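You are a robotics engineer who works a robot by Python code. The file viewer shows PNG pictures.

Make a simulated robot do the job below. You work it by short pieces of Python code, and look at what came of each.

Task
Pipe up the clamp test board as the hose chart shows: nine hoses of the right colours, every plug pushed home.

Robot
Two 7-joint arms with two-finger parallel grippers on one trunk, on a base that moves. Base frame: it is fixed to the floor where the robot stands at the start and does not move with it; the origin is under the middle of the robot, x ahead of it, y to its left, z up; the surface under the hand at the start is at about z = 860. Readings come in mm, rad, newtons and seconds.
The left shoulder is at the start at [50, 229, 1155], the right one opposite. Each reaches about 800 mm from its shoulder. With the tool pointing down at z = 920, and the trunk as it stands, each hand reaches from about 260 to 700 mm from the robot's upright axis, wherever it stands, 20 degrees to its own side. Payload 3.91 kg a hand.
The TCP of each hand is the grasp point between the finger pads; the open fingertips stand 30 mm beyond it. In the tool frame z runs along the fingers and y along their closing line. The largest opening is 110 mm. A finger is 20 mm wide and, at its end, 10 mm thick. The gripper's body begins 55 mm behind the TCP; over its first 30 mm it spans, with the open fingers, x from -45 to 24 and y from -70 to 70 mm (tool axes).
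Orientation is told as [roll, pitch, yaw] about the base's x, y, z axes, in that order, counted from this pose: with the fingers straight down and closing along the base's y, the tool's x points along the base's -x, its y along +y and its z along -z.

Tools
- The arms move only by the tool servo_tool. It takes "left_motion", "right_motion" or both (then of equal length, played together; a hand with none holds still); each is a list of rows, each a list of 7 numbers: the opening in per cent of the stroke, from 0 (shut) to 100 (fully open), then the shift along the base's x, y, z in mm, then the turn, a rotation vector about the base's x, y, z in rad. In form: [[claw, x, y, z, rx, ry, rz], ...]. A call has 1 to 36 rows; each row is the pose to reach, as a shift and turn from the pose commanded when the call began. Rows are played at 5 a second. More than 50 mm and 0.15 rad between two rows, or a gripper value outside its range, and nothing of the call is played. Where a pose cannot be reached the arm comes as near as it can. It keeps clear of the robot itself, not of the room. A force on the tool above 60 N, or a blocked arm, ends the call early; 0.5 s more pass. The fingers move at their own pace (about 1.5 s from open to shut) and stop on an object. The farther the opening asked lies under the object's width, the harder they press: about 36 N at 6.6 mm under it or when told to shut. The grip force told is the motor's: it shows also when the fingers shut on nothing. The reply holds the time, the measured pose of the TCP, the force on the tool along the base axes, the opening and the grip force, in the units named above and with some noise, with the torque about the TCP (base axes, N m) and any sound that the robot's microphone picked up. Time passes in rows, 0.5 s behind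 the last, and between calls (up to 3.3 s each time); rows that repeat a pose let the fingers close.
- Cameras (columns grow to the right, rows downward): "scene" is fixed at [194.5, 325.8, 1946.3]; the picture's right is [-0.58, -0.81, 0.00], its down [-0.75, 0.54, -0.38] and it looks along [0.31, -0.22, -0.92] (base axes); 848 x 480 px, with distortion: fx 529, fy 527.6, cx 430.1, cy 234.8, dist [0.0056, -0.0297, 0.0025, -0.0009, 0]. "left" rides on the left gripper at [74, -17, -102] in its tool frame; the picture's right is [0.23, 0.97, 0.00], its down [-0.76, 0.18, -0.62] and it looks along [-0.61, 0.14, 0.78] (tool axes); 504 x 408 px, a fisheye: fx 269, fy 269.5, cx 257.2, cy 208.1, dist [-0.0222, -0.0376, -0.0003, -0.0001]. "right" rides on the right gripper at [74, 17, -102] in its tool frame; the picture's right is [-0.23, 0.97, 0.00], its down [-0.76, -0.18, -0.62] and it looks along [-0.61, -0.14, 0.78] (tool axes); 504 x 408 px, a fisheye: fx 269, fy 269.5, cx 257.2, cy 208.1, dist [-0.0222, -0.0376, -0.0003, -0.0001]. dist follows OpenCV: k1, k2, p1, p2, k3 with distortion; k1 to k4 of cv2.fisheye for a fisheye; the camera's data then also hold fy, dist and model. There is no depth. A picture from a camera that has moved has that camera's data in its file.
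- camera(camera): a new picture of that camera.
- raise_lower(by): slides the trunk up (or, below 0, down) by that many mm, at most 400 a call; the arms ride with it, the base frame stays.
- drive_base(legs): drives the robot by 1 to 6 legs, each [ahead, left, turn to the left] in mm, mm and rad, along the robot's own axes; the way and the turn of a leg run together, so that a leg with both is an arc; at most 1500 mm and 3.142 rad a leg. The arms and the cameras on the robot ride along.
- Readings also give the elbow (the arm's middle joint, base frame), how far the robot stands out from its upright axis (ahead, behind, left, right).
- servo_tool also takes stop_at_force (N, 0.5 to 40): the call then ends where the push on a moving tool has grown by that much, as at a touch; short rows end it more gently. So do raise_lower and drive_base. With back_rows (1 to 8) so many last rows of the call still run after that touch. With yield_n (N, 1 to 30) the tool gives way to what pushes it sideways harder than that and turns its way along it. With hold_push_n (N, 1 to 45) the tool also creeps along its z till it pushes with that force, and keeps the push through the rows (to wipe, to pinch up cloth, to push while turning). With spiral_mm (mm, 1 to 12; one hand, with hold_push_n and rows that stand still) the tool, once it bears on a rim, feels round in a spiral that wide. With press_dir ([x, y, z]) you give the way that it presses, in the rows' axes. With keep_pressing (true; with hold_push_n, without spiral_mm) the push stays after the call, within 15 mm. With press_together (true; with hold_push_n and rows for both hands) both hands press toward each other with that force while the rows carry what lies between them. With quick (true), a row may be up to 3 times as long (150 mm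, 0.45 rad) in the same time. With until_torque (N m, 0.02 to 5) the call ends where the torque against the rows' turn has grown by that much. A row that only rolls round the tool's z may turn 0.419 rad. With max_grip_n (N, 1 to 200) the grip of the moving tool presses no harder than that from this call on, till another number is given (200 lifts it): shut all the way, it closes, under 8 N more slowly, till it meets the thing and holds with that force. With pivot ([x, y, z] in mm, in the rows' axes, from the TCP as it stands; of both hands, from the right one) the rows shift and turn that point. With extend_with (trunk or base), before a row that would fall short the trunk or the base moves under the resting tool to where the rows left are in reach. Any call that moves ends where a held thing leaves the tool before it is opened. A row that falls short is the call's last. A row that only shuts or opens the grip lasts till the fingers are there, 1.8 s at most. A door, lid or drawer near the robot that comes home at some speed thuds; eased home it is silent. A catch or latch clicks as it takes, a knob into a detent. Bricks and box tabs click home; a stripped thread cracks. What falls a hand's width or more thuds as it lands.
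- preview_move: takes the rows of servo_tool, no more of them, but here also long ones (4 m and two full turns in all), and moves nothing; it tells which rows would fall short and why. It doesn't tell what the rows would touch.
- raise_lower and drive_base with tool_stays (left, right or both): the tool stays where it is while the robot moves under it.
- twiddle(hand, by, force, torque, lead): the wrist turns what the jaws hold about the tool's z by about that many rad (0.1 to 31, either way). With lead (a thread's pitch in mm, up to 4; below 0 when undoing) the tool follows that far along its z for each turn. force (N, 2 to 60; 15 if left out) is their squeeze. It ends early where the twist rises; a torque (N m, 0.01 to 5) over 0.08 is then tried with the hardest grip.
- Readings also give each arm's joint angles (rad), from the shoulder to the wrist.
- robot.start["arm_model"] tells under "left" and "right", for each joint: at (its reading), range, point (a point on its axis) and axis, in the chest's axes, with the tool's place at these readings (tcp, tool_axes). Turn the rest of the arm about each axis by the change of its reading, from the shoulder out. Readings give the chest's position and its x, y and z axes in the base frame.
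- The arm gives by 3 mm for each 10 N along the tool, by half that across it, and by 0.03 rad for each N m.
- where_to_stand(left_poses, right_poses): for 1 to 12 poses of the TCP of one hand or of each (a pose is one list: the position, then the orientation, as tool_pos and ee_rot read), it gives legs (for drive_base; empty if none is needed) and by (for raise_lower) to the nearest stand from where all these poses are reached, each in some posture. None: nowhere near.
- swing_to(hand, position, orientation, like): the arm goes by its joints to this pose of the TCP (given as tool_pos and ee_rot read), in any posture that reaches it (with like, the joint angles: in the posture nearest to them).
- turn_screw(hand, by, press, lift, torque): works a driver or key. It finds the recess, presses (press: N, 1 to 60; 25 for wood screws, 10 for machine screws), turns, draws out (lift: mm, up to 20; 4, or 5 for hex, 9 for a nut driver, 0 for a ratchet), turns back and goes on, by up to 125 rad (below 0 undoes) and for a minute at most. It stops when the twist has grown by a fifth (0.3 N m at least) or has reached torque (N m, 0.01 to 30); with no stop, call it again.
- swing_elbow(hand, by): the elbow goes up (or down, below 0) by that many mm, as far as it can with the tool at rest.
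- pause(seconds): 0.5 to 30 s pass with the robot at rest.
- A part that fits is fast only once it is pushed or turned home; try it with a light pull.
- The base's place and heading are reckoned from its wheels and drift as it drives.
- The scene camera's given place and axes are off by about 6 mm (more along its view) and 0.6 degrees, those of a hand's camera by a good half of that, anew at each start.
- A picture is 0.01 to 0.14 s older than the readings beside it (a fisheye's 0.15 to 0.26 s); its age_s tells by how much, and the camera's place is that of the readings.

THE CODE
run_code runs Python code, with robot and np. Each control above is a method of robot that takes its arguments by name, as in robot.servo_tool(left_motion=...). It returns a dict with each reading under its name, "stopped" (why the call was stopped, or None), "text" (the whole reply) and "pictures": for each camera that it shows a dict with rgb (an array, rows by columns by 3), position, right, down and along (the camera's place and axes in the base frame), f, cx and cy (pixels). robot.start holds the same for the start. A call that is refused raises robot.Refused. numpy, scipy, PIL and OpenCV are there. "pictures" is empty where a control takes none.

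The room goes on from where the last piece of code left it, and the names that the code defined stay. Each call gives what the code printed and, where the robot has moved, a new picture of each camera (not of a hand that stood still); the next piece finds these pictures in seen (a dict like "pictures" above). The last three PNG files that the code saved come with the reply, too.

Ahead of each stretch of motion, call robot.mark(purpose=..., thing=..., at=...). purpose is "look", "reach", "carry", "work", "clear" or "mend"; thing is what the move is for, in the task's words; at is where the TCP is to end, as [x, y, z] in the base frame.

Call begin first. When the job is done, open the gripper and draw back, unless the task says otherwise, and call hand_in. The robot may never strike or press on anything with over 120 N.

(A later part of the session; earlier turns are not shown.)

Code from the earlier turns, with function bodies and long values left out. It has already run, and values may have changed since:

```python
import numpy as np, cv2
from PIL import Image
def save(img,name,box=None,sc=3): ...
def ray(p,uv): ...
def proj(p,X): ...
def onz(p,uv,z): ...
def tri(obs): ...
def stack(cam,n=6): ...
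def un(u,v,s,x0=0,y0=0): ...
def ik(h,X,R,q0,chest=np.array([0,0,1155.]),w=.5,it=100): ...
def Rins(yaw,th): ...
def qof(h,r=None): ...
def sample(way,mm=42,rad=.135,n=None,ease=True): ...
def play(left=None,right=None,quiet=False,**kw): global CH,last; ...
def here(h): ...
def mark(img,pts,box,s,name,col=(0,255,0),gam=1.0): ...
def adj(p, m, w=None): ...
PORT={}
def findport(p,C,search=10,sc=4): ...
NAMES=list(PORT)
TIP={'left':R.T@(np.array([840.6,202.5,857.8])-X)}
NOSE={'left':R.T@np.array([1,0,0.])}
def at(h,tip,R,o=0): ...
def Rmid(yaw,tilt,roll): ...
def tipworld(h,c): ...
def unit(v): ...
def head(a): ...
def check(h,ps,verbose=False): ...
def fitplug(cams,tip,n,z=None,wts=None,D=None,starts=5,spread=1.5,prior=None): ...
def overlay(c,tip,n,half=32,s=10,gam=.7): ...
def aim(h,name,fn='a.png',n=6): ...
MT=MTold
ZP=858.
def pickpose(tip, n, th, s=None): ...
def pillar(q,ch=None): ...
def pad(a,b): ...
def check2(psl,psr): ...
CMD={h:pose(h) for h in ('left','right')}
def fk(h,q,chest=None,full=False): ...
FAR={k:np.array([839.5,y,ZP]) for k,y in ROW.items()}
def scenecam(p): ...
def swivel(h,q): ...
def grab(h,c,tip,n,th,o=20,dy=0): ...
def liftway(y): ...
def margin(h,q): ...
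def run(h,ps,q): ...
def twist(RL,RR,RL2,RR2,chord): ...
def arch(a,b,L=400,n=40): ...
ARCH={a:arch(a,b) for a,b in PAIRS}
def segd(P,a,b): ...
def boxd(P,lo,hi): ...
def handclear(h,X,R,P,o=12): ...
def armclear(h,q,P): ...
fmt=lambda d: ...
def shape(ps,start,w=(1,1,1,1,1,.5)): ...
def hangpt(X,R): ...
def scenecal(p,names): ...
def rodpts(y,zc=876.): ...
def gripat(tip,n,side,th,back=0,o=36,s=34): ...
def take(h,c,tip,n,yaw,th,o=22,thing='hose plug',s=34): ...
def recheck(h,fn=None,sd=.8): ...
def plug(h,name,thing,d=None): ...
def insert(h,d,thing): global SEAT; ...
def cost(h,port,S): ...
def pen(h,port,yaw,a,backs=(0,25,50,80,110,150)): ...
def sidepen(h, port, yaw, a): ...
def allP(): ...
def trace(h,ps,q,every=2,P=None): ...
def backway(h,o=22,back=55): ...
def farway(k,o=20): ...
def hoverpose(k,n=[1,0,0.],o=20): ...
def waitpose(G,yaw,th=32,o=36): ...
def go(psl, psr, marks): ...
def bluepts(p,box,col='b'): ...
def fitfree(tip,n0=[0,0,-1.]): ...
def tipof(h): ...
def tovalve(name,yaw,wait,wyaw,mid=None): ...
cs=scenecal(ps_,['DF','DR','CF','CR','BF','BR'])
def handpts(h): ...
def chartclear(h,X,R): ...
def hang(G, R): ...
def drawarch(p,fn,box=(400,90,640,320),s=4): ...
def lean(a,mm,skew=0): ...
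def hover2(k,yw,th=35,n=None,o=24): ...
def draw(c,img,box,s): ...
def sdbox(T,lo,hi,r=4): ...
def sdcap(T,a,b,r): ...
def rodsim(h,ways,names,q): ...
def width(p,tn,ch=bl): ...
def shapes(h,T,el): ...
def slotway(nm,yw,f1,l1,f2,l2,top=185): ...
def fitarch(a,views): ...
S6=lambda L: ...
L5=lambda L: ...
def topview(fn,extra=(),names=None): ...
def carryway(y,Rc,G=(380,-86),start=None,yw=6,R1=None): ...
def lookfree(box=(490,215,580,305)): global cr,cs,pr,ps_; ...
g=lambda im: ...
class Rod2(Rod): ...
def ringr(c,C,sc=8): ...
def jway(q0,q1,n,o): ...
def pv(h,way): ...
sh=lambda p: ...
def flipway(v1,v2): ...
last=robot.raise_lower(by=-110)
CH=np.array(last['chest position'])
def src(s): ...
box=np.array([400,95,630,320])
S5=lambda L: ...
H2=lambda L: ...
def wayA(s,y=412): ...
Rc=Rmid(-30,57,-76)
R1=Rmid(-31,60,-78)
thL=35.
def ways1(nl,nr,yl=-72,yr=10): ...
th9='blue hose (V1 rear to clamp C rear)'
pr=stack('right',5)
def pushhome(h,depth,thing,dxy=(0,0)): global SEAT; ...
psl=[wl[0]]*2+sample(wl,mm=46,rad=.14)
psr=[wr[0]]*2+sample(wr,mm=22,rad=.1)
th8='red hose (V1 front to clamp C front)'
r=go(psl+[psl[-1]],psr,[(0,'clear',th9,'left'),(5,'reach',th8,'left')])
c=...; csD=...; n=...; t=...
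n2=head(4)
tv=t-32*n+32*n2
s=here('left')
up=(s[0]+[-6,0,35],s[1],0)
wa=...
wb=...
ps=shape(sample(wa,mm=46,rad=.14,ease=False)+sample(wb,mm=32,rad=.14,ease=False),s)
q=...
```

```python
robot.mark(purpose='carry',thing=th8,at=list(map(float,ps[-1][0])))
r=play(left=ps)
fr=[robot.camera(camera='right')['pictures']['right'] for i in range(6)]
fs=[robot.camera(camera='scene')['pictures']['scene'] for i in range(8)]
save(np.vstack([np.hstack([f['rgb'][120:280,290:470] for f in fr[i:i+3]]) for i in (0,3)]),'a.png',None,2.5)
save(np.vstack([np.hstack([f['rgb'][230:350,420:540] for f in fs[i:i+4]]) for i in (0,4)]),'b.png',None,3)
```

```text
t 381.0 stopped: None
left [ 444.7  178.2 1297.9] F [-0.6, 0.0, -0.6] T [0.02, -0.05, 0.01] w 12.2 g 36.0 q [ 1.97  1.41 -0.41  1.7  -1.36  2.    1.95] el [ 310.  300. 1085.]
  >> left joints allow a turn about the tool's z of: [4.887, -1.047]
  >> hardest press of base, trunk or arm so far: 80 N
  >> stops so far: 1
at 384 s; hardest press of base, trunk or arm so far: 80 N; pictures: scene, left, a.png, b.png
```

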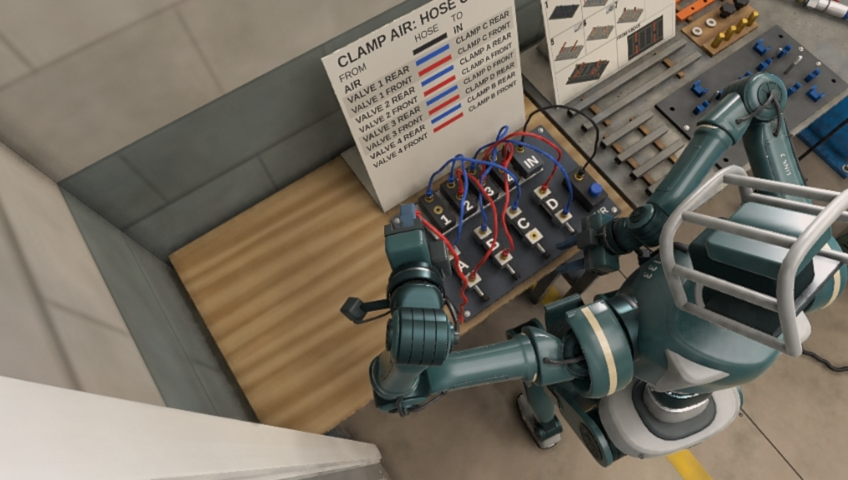

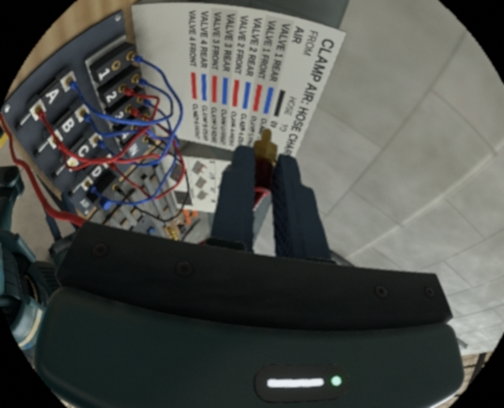

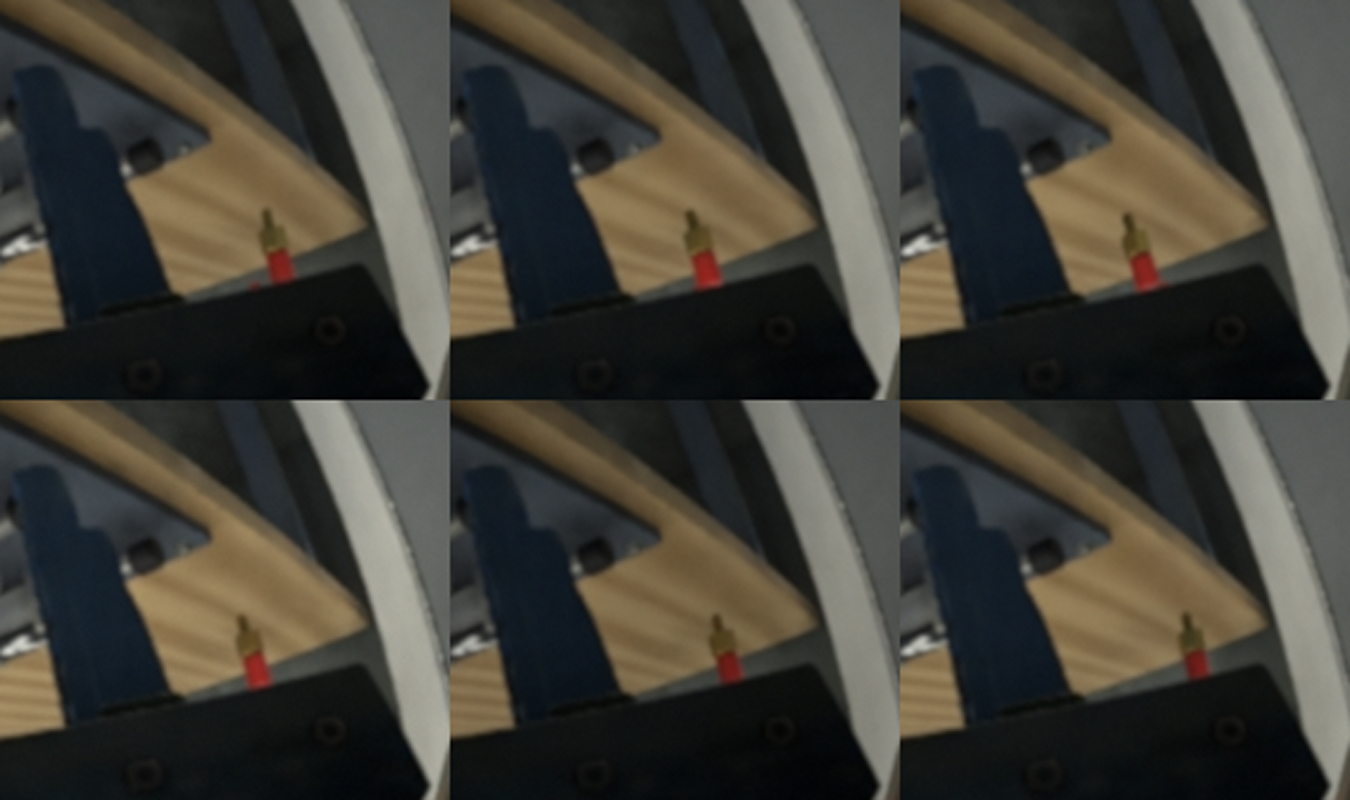

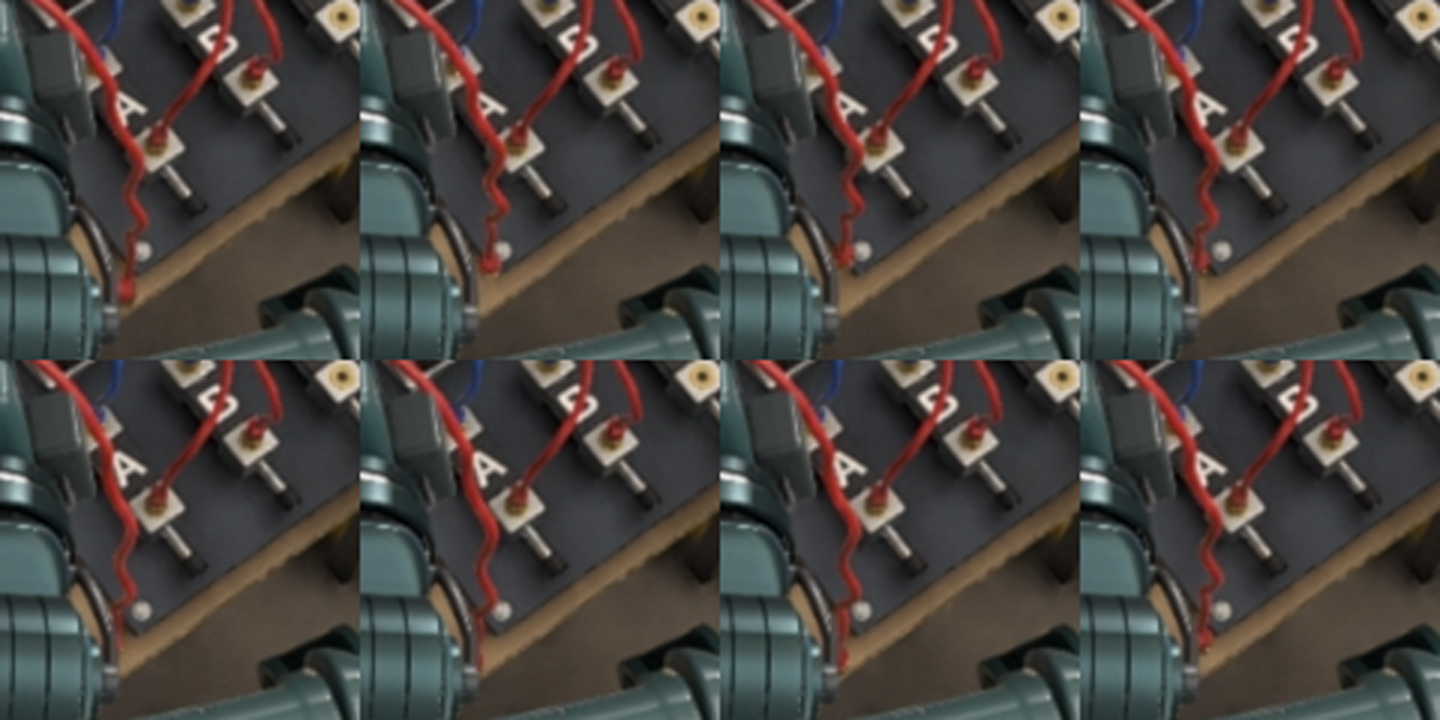

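```python
fr=[robot.camera(camera='right')['pictures']['right'] for i in range(6)]
cR=adj(fr[0],MT['right'])
g=onz(csD,un(122,280,3,420,230),935.);print(g)
d=ray(cR,un(258,210,2.5,290,120));p=cR['position'];print(p+d*(g[1]-p[1])/d[1],hangpt(*CMD['left'][:2]))
save(np.vstack([np.hstack([f['rgb'][120:280,290:470] for f in fr[i:i+3]]) for i in (0,3)]),'a.png',None,2.5)
```

```text
[351.68 132.55 935.  ]
[352.88 132.55 897.34] [342. 125. 897.]
at 384 s; hardest press of base, trunk or arm so far: 80 N; pictures: a.png
```

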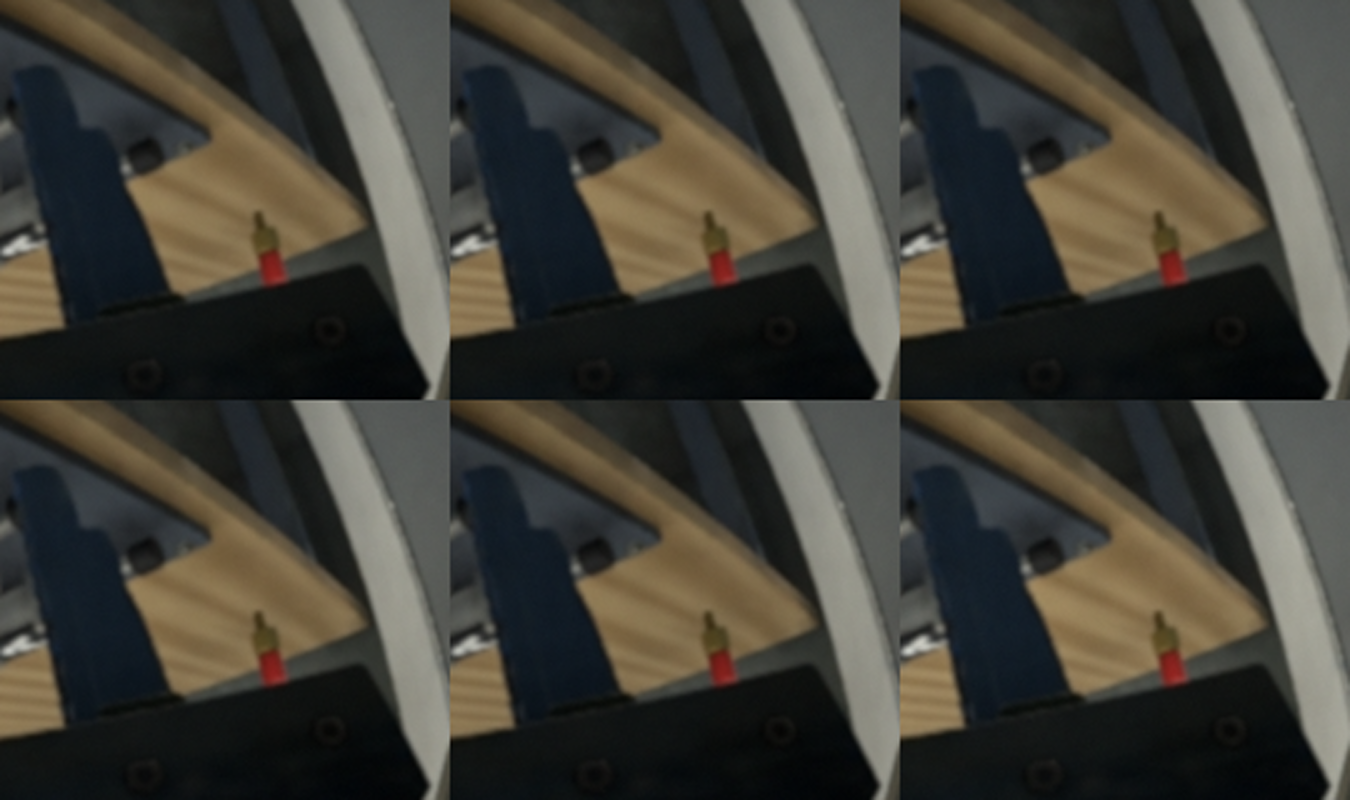

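```python
w2=[here('left'),hang([336,50,908],R1),hang([336,-35,908],Rc),hang([348,-80,896],Rc),hang([363,-89,852],Rc)]
ps2=shape(sample(w2,mm=30,rad=.14,ease=False),w2[0])
if check('left',ps2):
    robot.mark(purpose='carry',thing=th8,at=list(map(float,ps2[-1][0])))
    r=play(left=ps2+[ps2[-1]])
    lookfree()
```

```text
left 14 rows; err 0.0 pillar 148 elbow z min 1085 end q [ 2.06  1.11 -0.74  2.11 -1.43  1.83  2.63] el [ 379.  246. 1128.] | every row is in reach
t 387.2 stopped: None
left [ 460.3  -28.2 1249.1] F [-0.3, 0.2, -0.7] T [0.03, 0.0, 0.01] w 12.2 g 35.6 q [ 2.27  1.16 -0.99  2.08 -1.38  1.74  2.61] el [ 357.  259. 1140.]
  >> left joints allow a turn about the tool's z of: [5.585, -0.349]
  >> hardest press of base, trunk or arm so far: 80 N
  >> stops so far: 1
at 387 s; hardest press of base, trunk or arm so far: 80 N; pictures: scene, left, a.png, b.png
```

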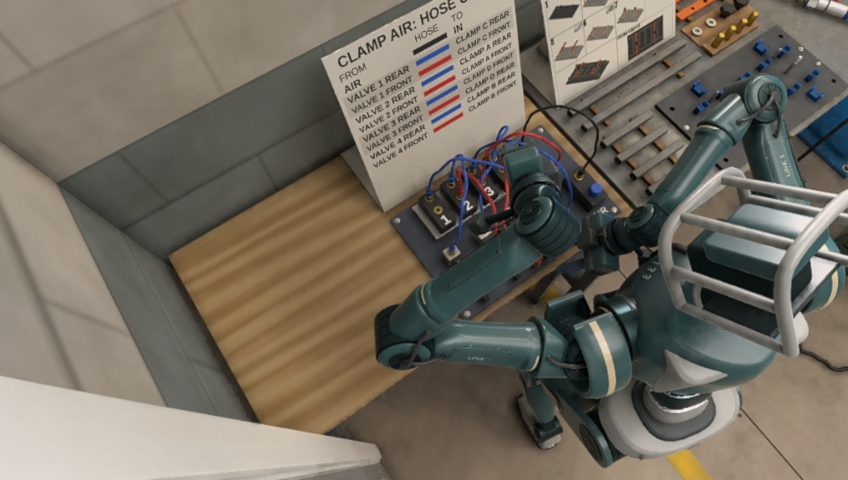

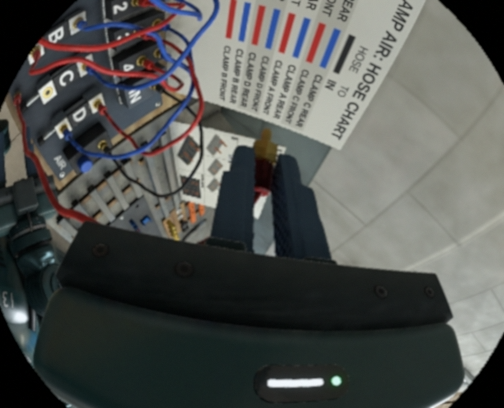

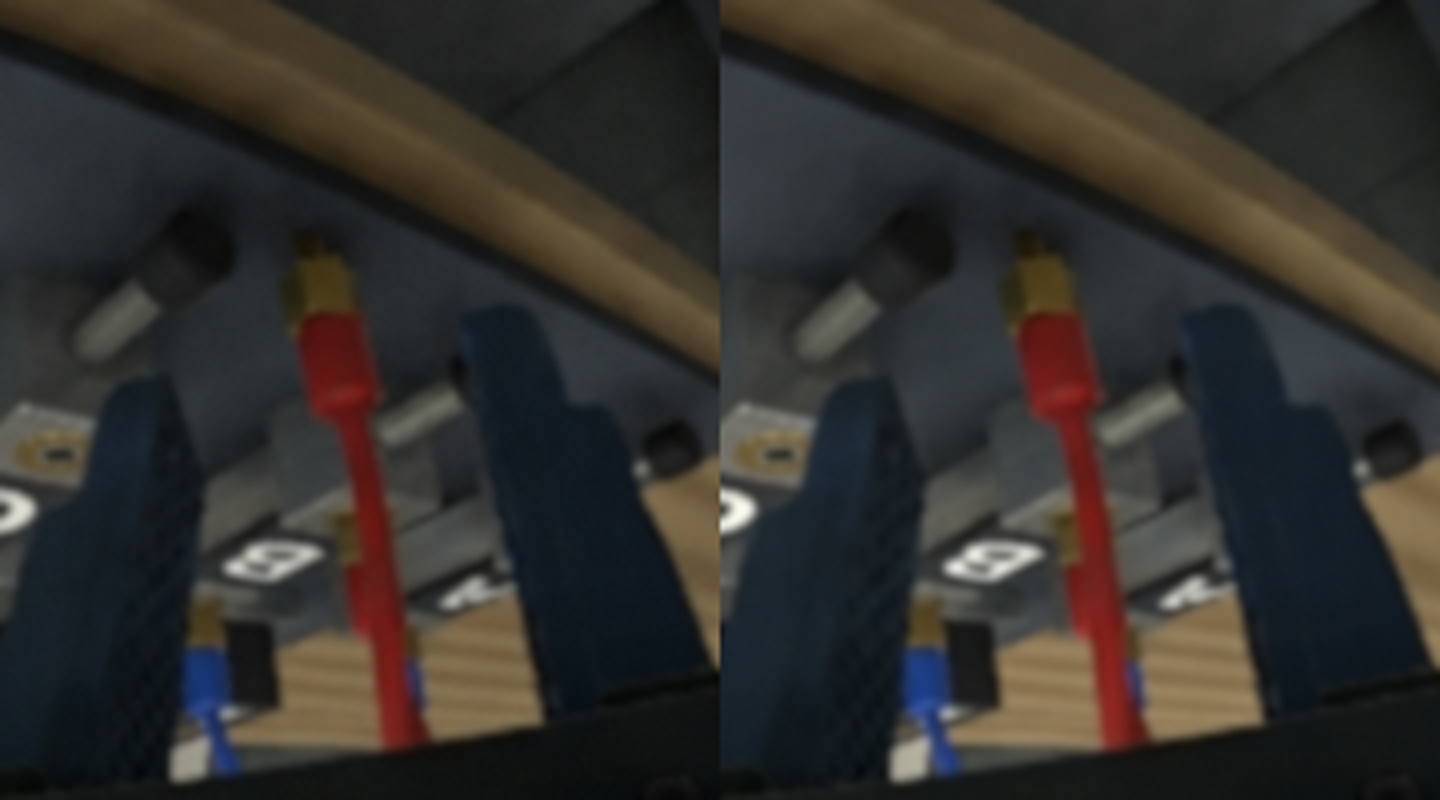

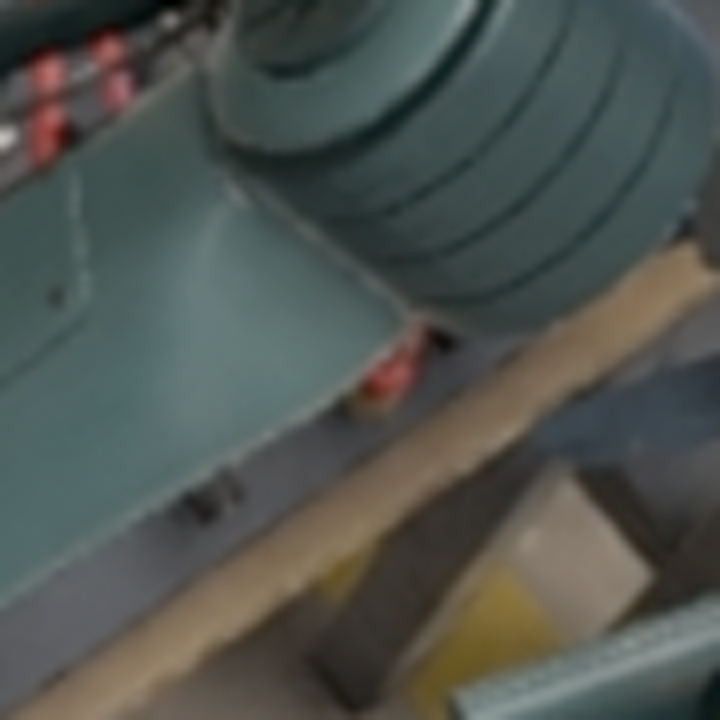

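```python
lookfree()
cr=adj(pr,MT['right'],np.array([.24,-.47,.15,-.17e-3,-.38e-3,-.83e-3]))
tip=np.ravel(onz(cr,[un(1030-720,240,4,180,70)],860.));print(tip)
print(tri([(cr,un(1060-720,368,4,180,70)),(cs,un(388,382,8,490,215))]))
t,n=fitfree(tip)
```

```text
[372.31 -88.62 860.  ]
(array([367.01, -89.72, 892.91]), [1.4, 1.4])
plug [369.14 -93.54 861.98] [0.048, -0.06, -0.997] score 104
at 387 s; hardest press of base, trunk or arm so far: 80 N; pictures: b.png, a.png
```

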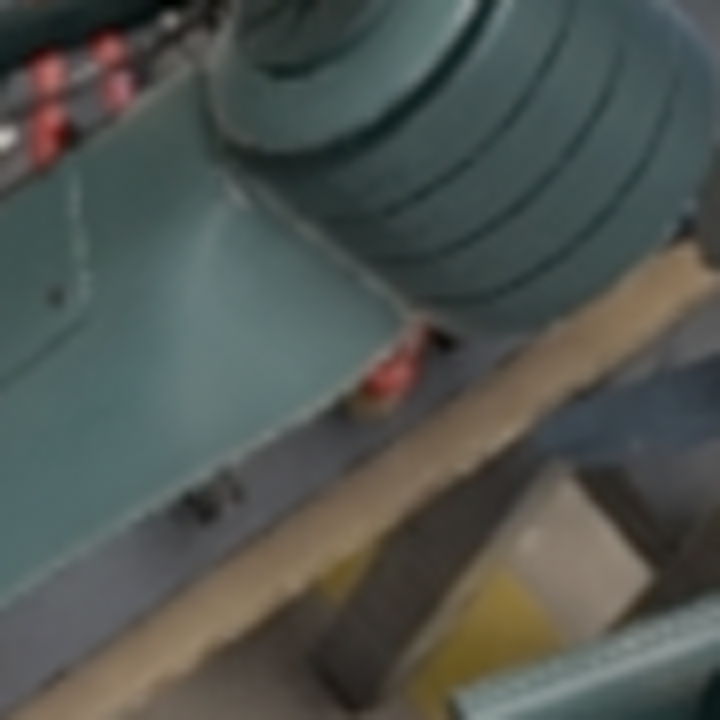

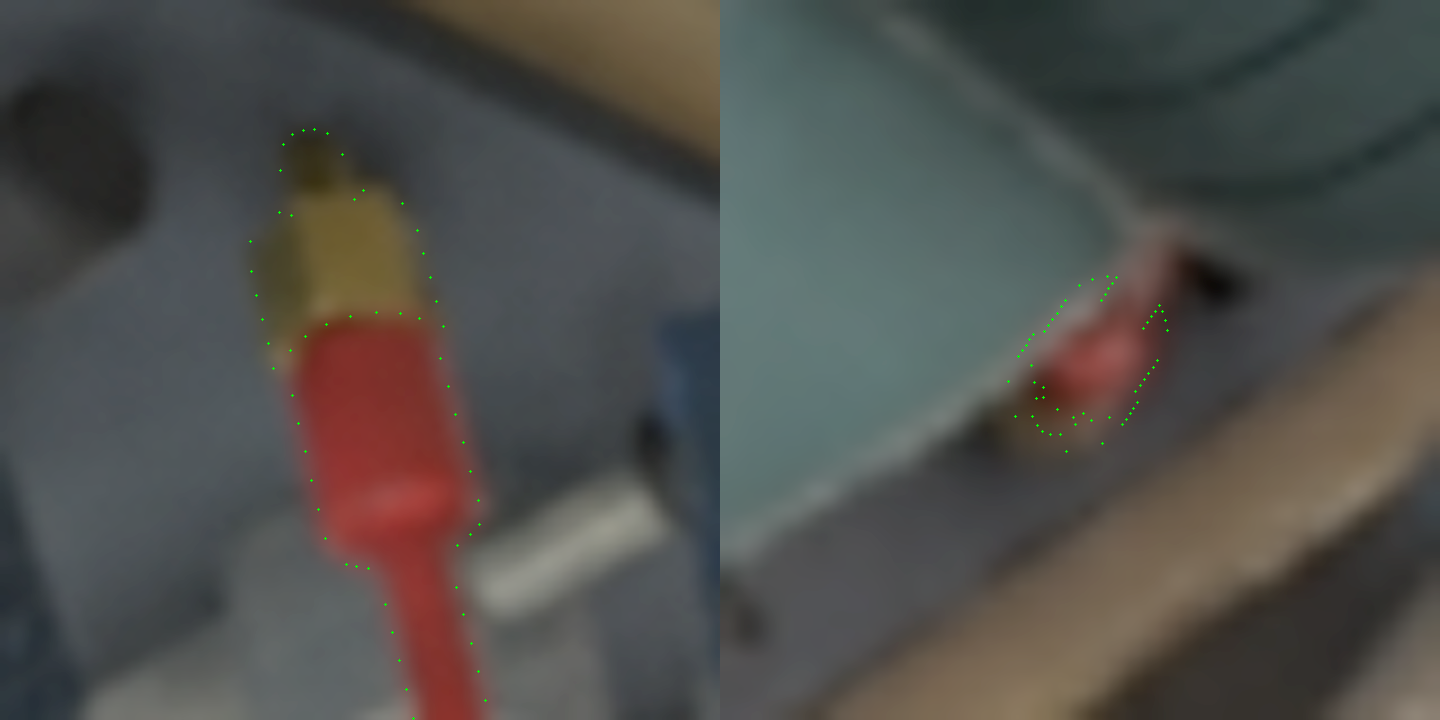

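```python
tt=t+unit(t-cr['position'])*2.8;print(tt)
Xg,Rg,_=gripat(tt,n,head(50),32,s=35)
res=pv('right',[here('right'),(Xg,Rg,24)]);cl_=handclear('right',Xg,Rg,rodpts(-121.),25);print(res,cl_,handclear('right',Xg,Rg,allP(),26))
if res=='ok' and cl_['fing']>4: pic=take('right',cr,tt,n,50,32,24,th8,s=35)
print(TIP['right'],NOSE['right'])
```

```text
[370.71 -91.94 860.3 ]
ok {'fing': np.float64(9.070053090950799), 'body': np.float64(75.42247233425744), 'neck': np.float64(84.8931389639416), 'cam': np.float64(122.09975246638695)} {'fing': np.float64(62.095141152675204), 'body': np.float64(57.90096954041449), 'neck': np.float64(91.34282908863216), 'cam': np.float64(136.37039780528573)}
move [ 26.31  33.81 -31.7 ] turn [-3.53 -3.12 -1.81]
None [357.0, -97.9, 913.5] [0.3, 0.4, 0.0]
t 390.8 stopped: None
right [357.1 -97.9 913.5] F [0.9, -0.4, -0.5] T [0.0, 0.02, -0.01] w 12.0 g 35.8 q [ 2.01 -0.11 -1.68  2.09 -1.82  1.04 -1.94] el [ 350. -446. 1170.]
  >> right joints allow a turn about the tool's z of: [0.175, -1.047]
  >> hardest press of base, trunk or arm so far: 80 N
  >> stops so far: 1
in hand [17.08 -0.61 51.52] angle 31.8 ny 0.007 shift [-0.47 -0.61 -0.16] score 33.5
[17.08  0.   51.52] [0.53 0.   0.85]
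at 391 s; hardest press of base, trunk or arm so far: 80 N; pictures: scene, right, a.png
```

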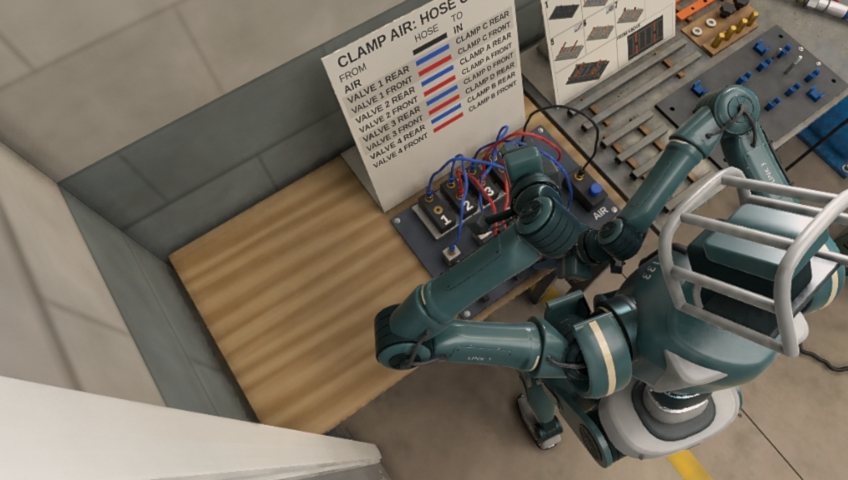

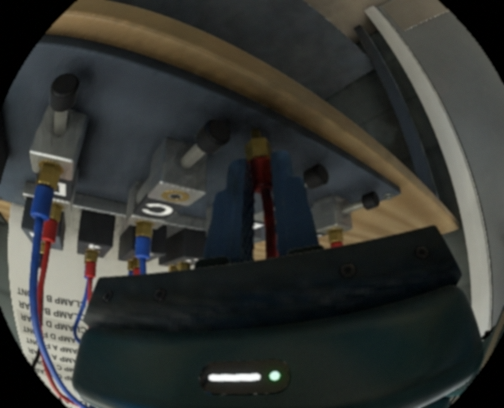

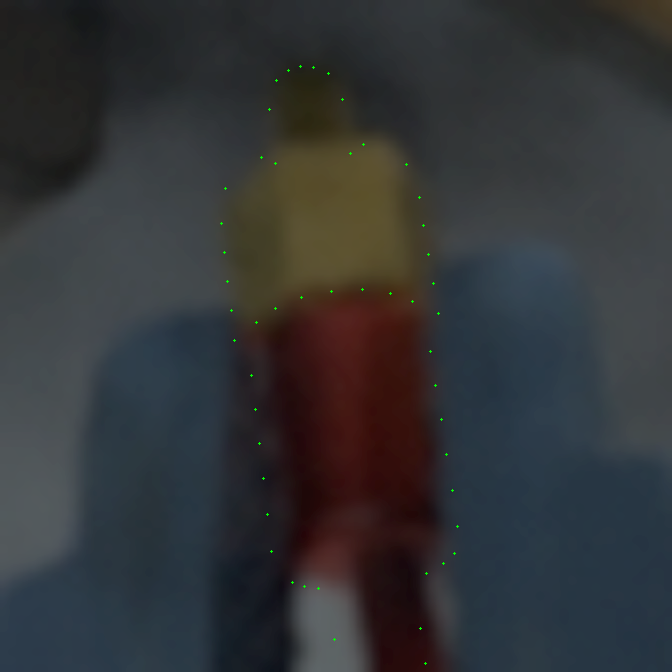

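```python
thR=np.degrees(np.arctan2(NOSE['right'][0],NOSE['right'][2]))
a_=np.linspace(0,2*np.pi,24);nb=np.array([[PORT['1R'][0]+r*np.cos(t_),PORT['1R'][1]+r*np.sin(t_),z] for z,r in [(912,9),(920,9),(925,7),(935,7),(946,7),(955,3),(965,3),(975,3)] for t_ in a_])
for yl in (-60,-66,-72,-78,-85):
    X,R,_=at('left',PORT['1F']+[0,0,-12],Rins(yl,35));X2=X+[0,0,24]
    print(yl,'shut %.1f'%handclear('left',X,R,nb,12)['fing'],'open20 %.1f'%handclear('left',X,R,nb,21)['fing'],'body %.0f %.0f'%(handclear('left',X,R,allP())['body'],handclear('left',X2,R,allP())['body']))
wl,wr=ways1('1F','CF',-74,24)
wl[1]=at('left',[532,-15,1195],Rmid(-42,53,-64));wl[2]=at('left',[568,22,1142],Rmid(-60,44,-38));wl[3]=at('left',PORT['1F']+[0,18,160],Rmid(-74,37,-12));wl[4]=at('left',PORT['1F']+[0,8,68],Rins(-74,thL));wl[5]=at('left',PORT['1F']+[0,3,10],Rins(-74,thL))
t0=tipof('right');wr=[here('right'),at('right',t0+[2,-2,34],Rins(47,thR)),at('right',[393,-108,912],Rins(36,thR)),at('right',PORT['CF']+[0,0,12],Rins(24,thR))]
psl=sample(wl,mm=32,rad=.115);psr=sample(wr,mm=17,rad=.085)
ql=trace('left',psl,qof('left'),1);qr=trace('right',psr,qof('right'),1)
a,b=pad(psl,psr)
for (X,R,_),(X2,R2,_) in zip(a,b):
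    tl=X+R@(TIP['left']-48*NOSE['left']);tr=X2+R2@(TIP['right']-48*NOSE['right']);print((X+R@TIP['left']).round(),(X2+R2@TIP['right']).round(),'tails %.0f'%np.linalg.norm(tl-tr),'tip-arch %.0f'%np.linalg.norm(allP()-(X+R@TIP['left']),axis=1).min())
check2(psl,psr)
```

```text
-60 shut 9.5 open20 7.4 body 13 1
-66 shut 8.7 open20 6.0 body 17 5
-72 shut 8.3 open20 4.7 body 19 10
-78 shut 7.9 open20 3.8 body 22 14
-85 shut 7.8 open20 3.5 body 28 20
  0 [ 473.  -18. 1243.] [ 2.22  1.22 -0.99  2.05 -1.34  1.69  2.55] e0 m0.31 dq0.06 el [ 349.  268. 1125.] fing 146
  1 [ 492.   -2. 1233.] [ 2.16  1.28 -1.    1.98 -1.27  1.64  2.45] e0 m0.37 dq0.09 el [ 341.  278. 1109.] fing 132
  2 [ 509.   13. 1222.] [ 2.11  1.31 -1.02  1.9  -1.21  1.64  2.41] e0 m0.37 dq0.08 el [ 338.  281. 1101.] fing 118
  3 [ 525.   27. 1210.] [ 2.07  1.32 -1.04  1.82 -1.16  1.66  2.37] e0 m0.35 dq0.08 el [ 338.  283. 1095.] fing 107
  4 [ 540.   39. 1195.] [ 2.03  1.33 -1.07  1.74 -1.12  1.68  2.35] e0 m0.33 dq0.08 el [ 339.  283. 1091.] fing 96
  5 [ 552.   45. 1179.] [ 2.    1.33 -1.1   1.69 -1.09  1.7   2.35] e0 m0.31 dq0.06 el [ 342.  282. 1088.] fing 85
  6 [ 564.   50. 1158.] [ 1.96  1.32 -1.13  1.64 -1.07  1.71  2.38] e0 m0.29 dq0.04 el [ 345.  281. 1085.] fing 73
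  7 [ 574.   54. 1134.] [ 1.92  1.32 -1.17  1.62 -1.06  1.72  2.4 ] e0 m0.29 dq0.04 el [ 346.  280. 1081.] fing 62
  8 [ 577.   53. 1105.] [ 1.87  1.35 -1.2   1.65 -1.05  1.68  2.45] e0 m0.32 dq0.05 el [ 341.  284. 1074.] fing 48
  9 [ 578.   49. 1074.] [ 1.82  1.4  -1.24  1.71 -1.06  1.61  2.5 ] e0 m0.40 dq0.08 el [ 332.  290. 1066.] fing 35
  10 [ 579.   45. 1043.] [ 1.77  1.43 -1.28  1.77 -1.08  1.53  2.54] e0 m0.46 dq0.08 el [ 324.  295. 1060.] fing 22
  11 [ 579.   41. 1012.] [ 1.72  1.46 -1.32  1.82 -1.1   1.45  2.55] e0 m0.45 dq0.08 el [ 316.  299. 1055.] body 15
  12 [579.  39. 981.] [ 1.66  1.49 -1.36  1.86 -1.12  1.36  2.52] e0 m0.48 dq0.09 el [ 309.  302. 1050.] body 8
  13 [579.  38. 970.] [ 1.65  1.5  -1.38  1.87 -1.12  1.33  2.51] e0 m0.50 dq0.03 el [ 307.  303. 1049.] body 10
  0 [359. -99. 923.] [ 2.01 -0.1  -1.65  2.08 -1.79  1.05 -1.95] e0 m0.30 dq0.03 el [ 345. -450. 1172.] body 57
  1 [ 361. -101.  940.] [ 2.02 -0.07 -1.61  2.07 -1.74  1.05 -1.96] e0 m0.34 dq0.05 el [ 342. -459. 1175.] body 58
  2 [ 366. -105.  953.] [ 2.03 -0.04 -1.59  2.06 -1.7   1.07 -1.94] e0 m0.36 dq0.04 el [ 339. -466. 1180.] fing 56
  3 [ 375. -111.  962.] [ 2.06 -0.04 -1.58  2.05 -1.68  1.11 -1.89] e0 m0.37 dq0.05 el [ 335. -467. 1186.] fing 51
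  4 [ 384. -116.  965.] [ 2.07 -0.04 -1.59  2.03 -1.68  1.13 -1.83] e0 m0.37 dq0.06 el [ 333. -466. 1190.] body 42
  5 [ 394. -121.  964.] [ 2.08 -0.04 -1.6   2.01 -1.68  1.16 -1.77] e0 m0.36 dq0.06 el [ 333. -464. 1192.] body 33
  6 [ 404. -125.  961.] [ 2.09 -0.05 -1.62  1.99 -1.69  1.18 -1.7 ] e0 m0.35 dq0.06 el [ 333. -460. 1193.] body 23
  7 [ 407. -126.  959.] [ 2.09 -0.06 -1.63  1.98 -1.69  1.18 -1.68] e0 m0.34 dq0.02 el [ 333. -458. 1193.] body 20
[ 514.  -30. 1210.] [370. -92. 871.] tails 343 tip-arch 140
[ 529.  -18. 1198.] [371. -93. 887.] tails 329 tip-arch 128
[ 542.   -5. 1184.] [375. -96. 901.] tails 316 tip-arch 116
[ 554.    8. 1169.] [ 385. -103.  909.] tails 309 tip-arch 106
[ 564.   19. 1152.] [ 395. -109.  912.] tails 304 tip-arch 96
[ 572.   25. 1133.] [ 405. -114.  911.] tails 299 tip-arch 85
[ 580.   30. 1111.] [ 415. -120.  909.] tails 293 tip-arch 72
[ 584.   34. 1085.] [ 419. -121.  907.] tails 284 tip-arch 60
[ 585.   34. 1056.] [ 419. -121.  907.] tails 269 tip-arch 49
[ 585.   30. 1024.] [ 419. -121.  907.] tails 252 tip-arch 41
[585.  26. 993.] [ 419. -121.  907.] tails 237 tip-arch 38
[584.  23. 962.] [ 419. -121.  907.] tails 226 tip-arch 36
[584.  20. 931.] [ 419. -121.  907.] tails 219 tip-arch 35
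[584.  20. 920.] [ 419. -121.  907.] tails 217 tip-arch 35
14 every row is in reach
at 391 s; hardest press of base, trunk or arm so far: 80 N; pictures: scene
```

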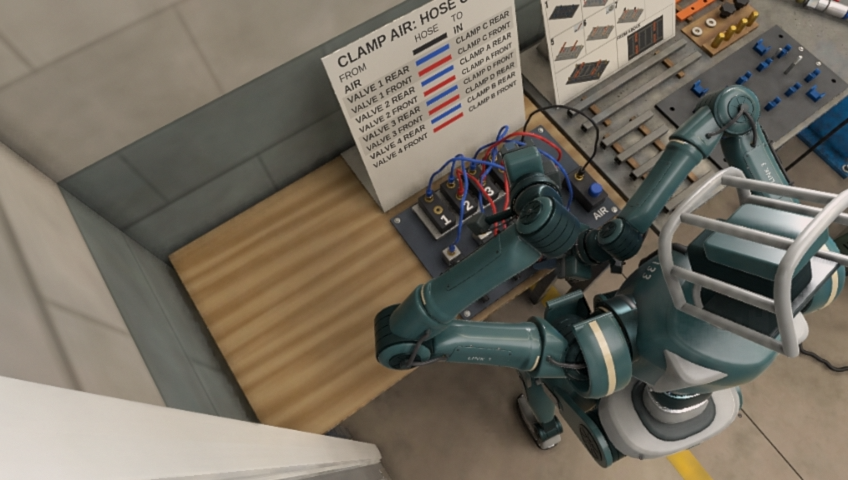

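```python
robot.mark(purpose='carry',thing=th8,at=list(map(float,psl[-1][0])))
r=play(psl+[psl[-1]],psr)
if not r['stopped']:
    tl,nl_,iml=recheck('left');tr,nr_,imr=recheck('right')
    dl,pl,cl=aim('left','1F','a.png');dr,pr,cr=aim('right','CF','b.png')
    tipL,RL=tipworld('left',cl)
    Image.fromarray(np.hstack([cv2.resize(iml,(500,500)),cv2.resize(imr,(500,500)),overlay(cr,tipL,RL@NOSE['left'],25,10)])).save('c.png')
```

```text
t 394.0 stopped: None
left [578.4  35.8 971.3] F [-0.1, 0.3, 0.5] T [0.0, 0.03, 0.01] w 12.2 g 36.2 q [ 1.56  1.49 -1.28  1.87 -1.13  1.34  2.52] el [ 310.  303. 1048.]
right [ 406.9 -126.1  959.2] F [-0.2, 0.3, -1.3] T [0.01, 0.06, -0.02] w 11.9 g 36.1 q [ 2.08 -0.06 -1.62  1.98 -1.7   1.19 -1.68] el [ 334. -458. 1192.]
  >> left joints allow a turn about the tool's z of: [5.411, -0.349]
  >> right joints allow a turn about the tool's z of: [5.061, -1.222]
  >> hardest press of base, trunk or arm so far: 80 N
  >> stops so far: 1
in hand [13.2  -0.65 51.55] angle 35.3 ny 0.006 shift [ 0.22 -0.55 -0.35] score 36.2
in hand [17.44 -0.53 52.2 ] angle 31.7 ny 0.010 shift [ 0.35 -0.53  0.68] score 36.5
port-tip [ -2.09   3.14 -11.68] score 0.90 model [  1.54  -0.86 -11.68] nose [-0.006, 0.003, -1.0] cam-CMD [-1.29 -2.33  1.77]
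cal ['CF'] [ 0.19 -0.62  0.01 -0.39 -0.14 -0.49] rms px 0.03
port-tip [ -0.19   1.11 -12.02] score 0.95 model [ -0.06   1.11 -12.02] nose [-0.001, -0.002, -1.0] cam-CMD [-0.1  -0.29  0.03]
at 394 s; hardest press of base, trunk or arm so far: 80 N; pictures: scene, right, left, a.png, b.png, c.png
```

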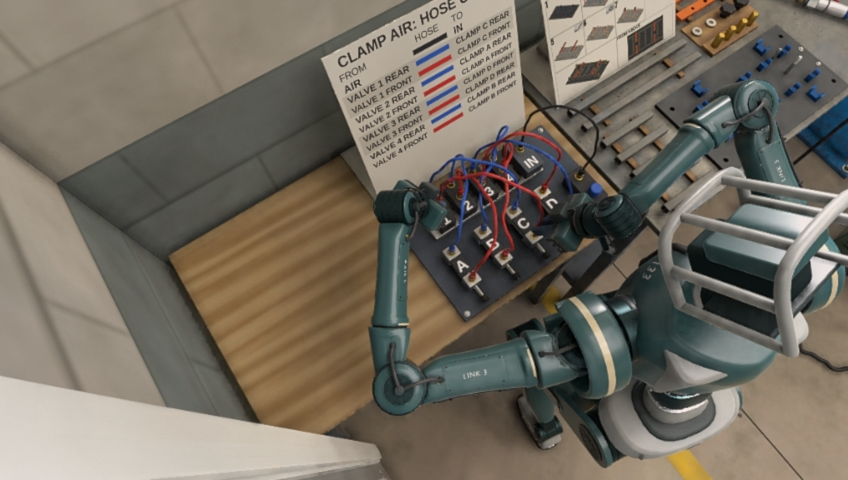

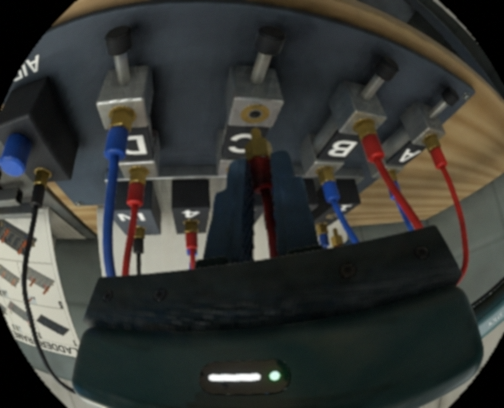

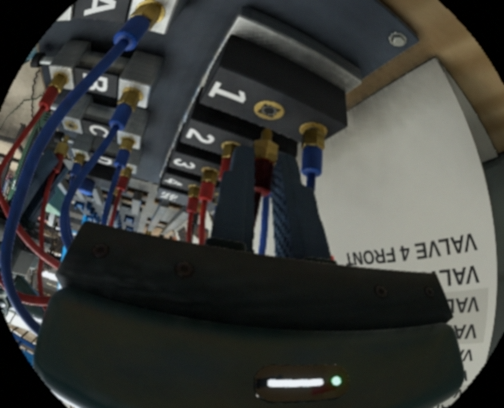

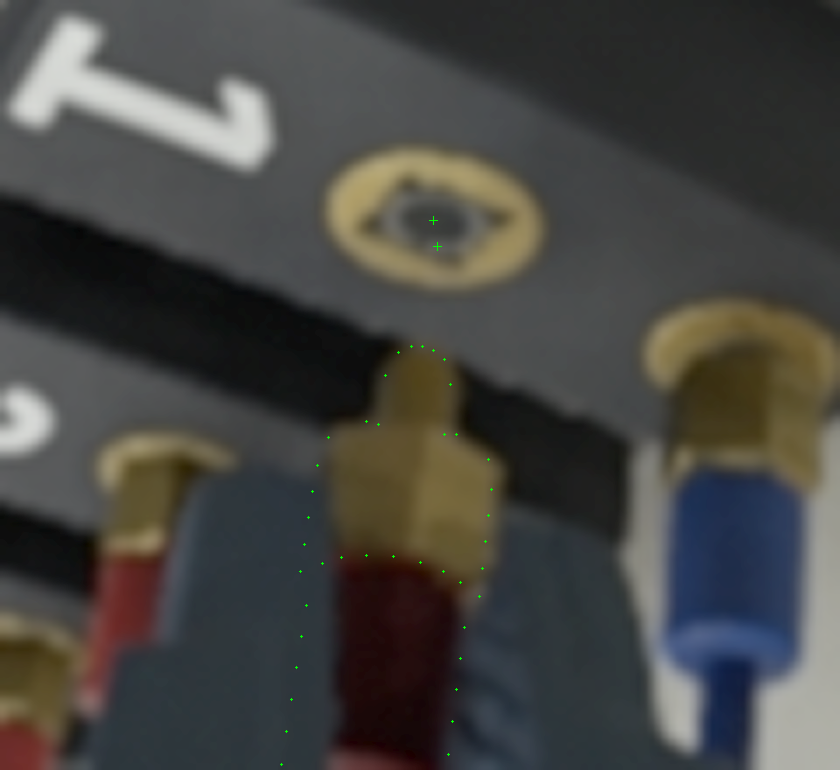

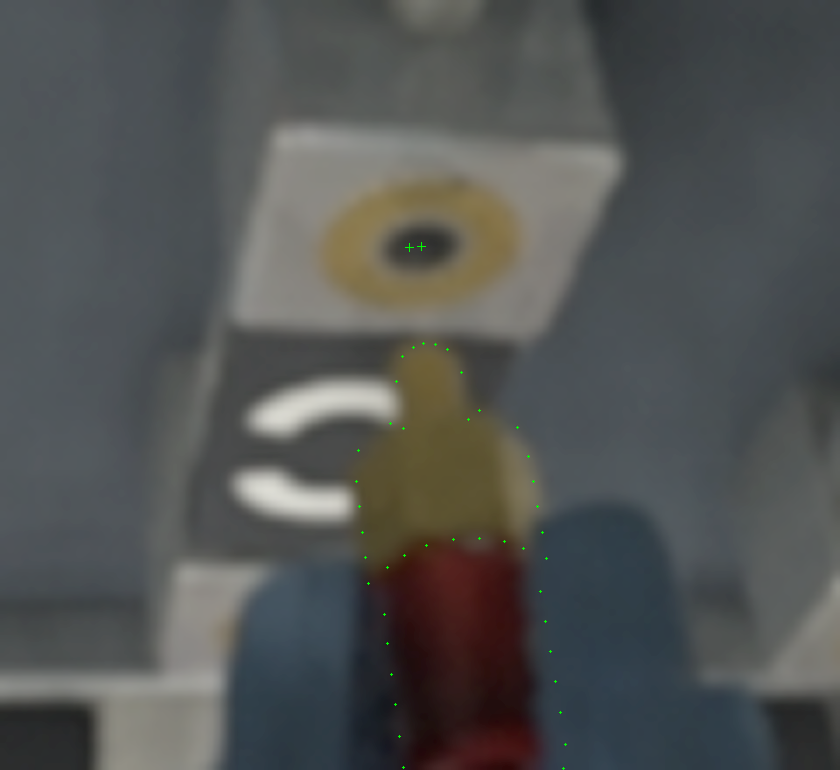

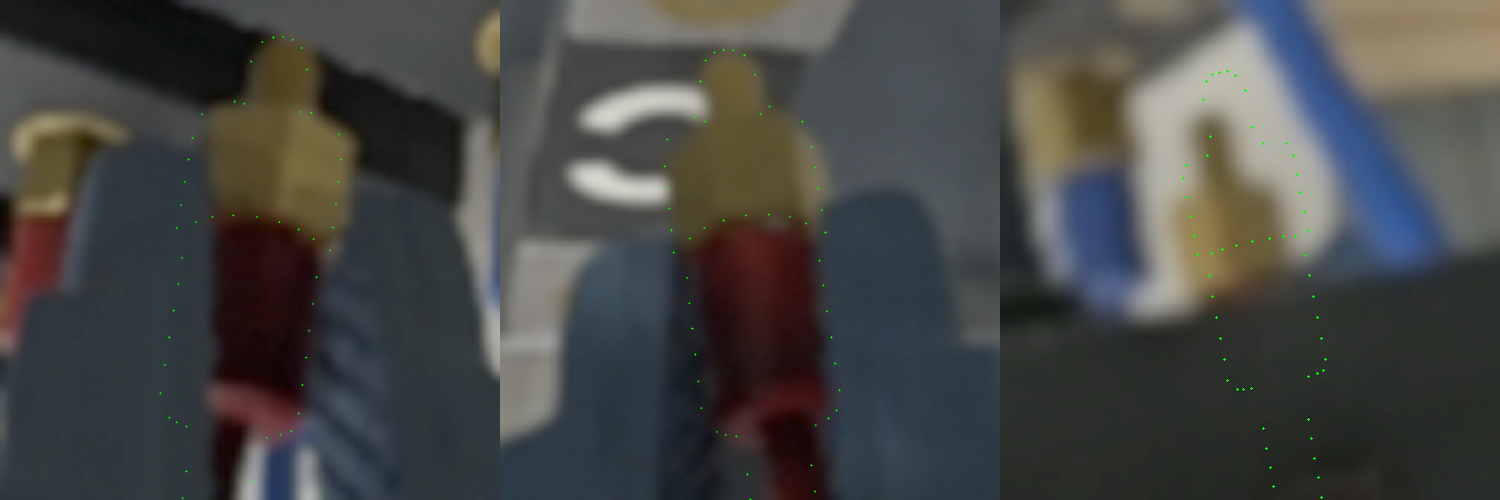

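```python
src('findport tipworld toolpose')
print(last['left_tool_pos'],last['left_ee_rot'],CMD['left'][0],CH)
pl=stack('left',8);c0=adj(pl,MT['left'])
for nm in ('1F','CF'):
    print(nm,proj(c0,PORT[nm]),[(np.round(findport(c0,PORT[nm]+[0,0,dz],10)[0]-PORT[nm],1).tolist(),round(findport(c0,PORT[nm]+[0,0,dz],10)[1],3)) for dz in (0,-2,-4,-6,-8)])
im=mark(pl['rgb'],proj(c0,[PORT[k] for k in NAMES]),(20,0,440,240),3,None,gam=.7)
Image.fromarray(im).save('a.png')
```

```text
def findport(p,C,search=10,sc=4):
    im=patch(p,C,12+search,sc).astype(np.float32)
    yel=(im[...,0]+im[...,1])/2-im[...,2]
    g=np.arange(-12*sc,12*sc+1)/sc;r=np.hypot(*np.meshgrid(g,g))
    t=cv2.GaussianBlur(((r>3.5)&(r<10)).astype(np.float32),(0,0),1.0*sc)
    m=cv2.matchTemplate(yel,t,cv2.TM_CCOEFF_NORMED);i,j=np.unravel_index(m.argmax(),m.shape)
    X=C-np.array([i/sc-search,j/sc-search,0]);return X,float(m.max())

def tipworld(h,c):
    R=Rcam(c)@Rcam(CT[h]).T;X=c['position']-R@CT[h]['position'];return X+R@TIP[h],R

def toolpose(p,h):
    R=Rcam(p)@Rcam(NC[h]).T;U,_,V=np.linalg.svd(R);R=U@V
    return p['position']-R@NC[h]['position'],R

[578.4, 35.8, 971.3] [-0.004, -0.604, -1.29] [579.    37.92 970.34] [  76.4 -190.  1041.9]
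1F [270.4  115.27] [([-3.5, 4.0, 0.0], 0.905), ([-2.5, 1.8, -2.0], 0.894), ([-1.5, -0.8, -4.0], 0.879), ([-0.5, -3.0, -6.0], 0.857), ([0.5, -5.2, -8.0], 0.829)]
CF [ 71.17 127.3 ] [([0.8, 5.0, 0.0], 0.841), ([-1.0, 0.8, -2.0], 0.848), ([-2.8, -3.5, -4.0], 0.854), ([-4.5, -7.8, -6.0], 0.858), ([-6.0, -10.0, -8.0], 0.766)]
at 394 s; hardest press of base, trunk or arm so far: 80 N; pictures: a.png
```

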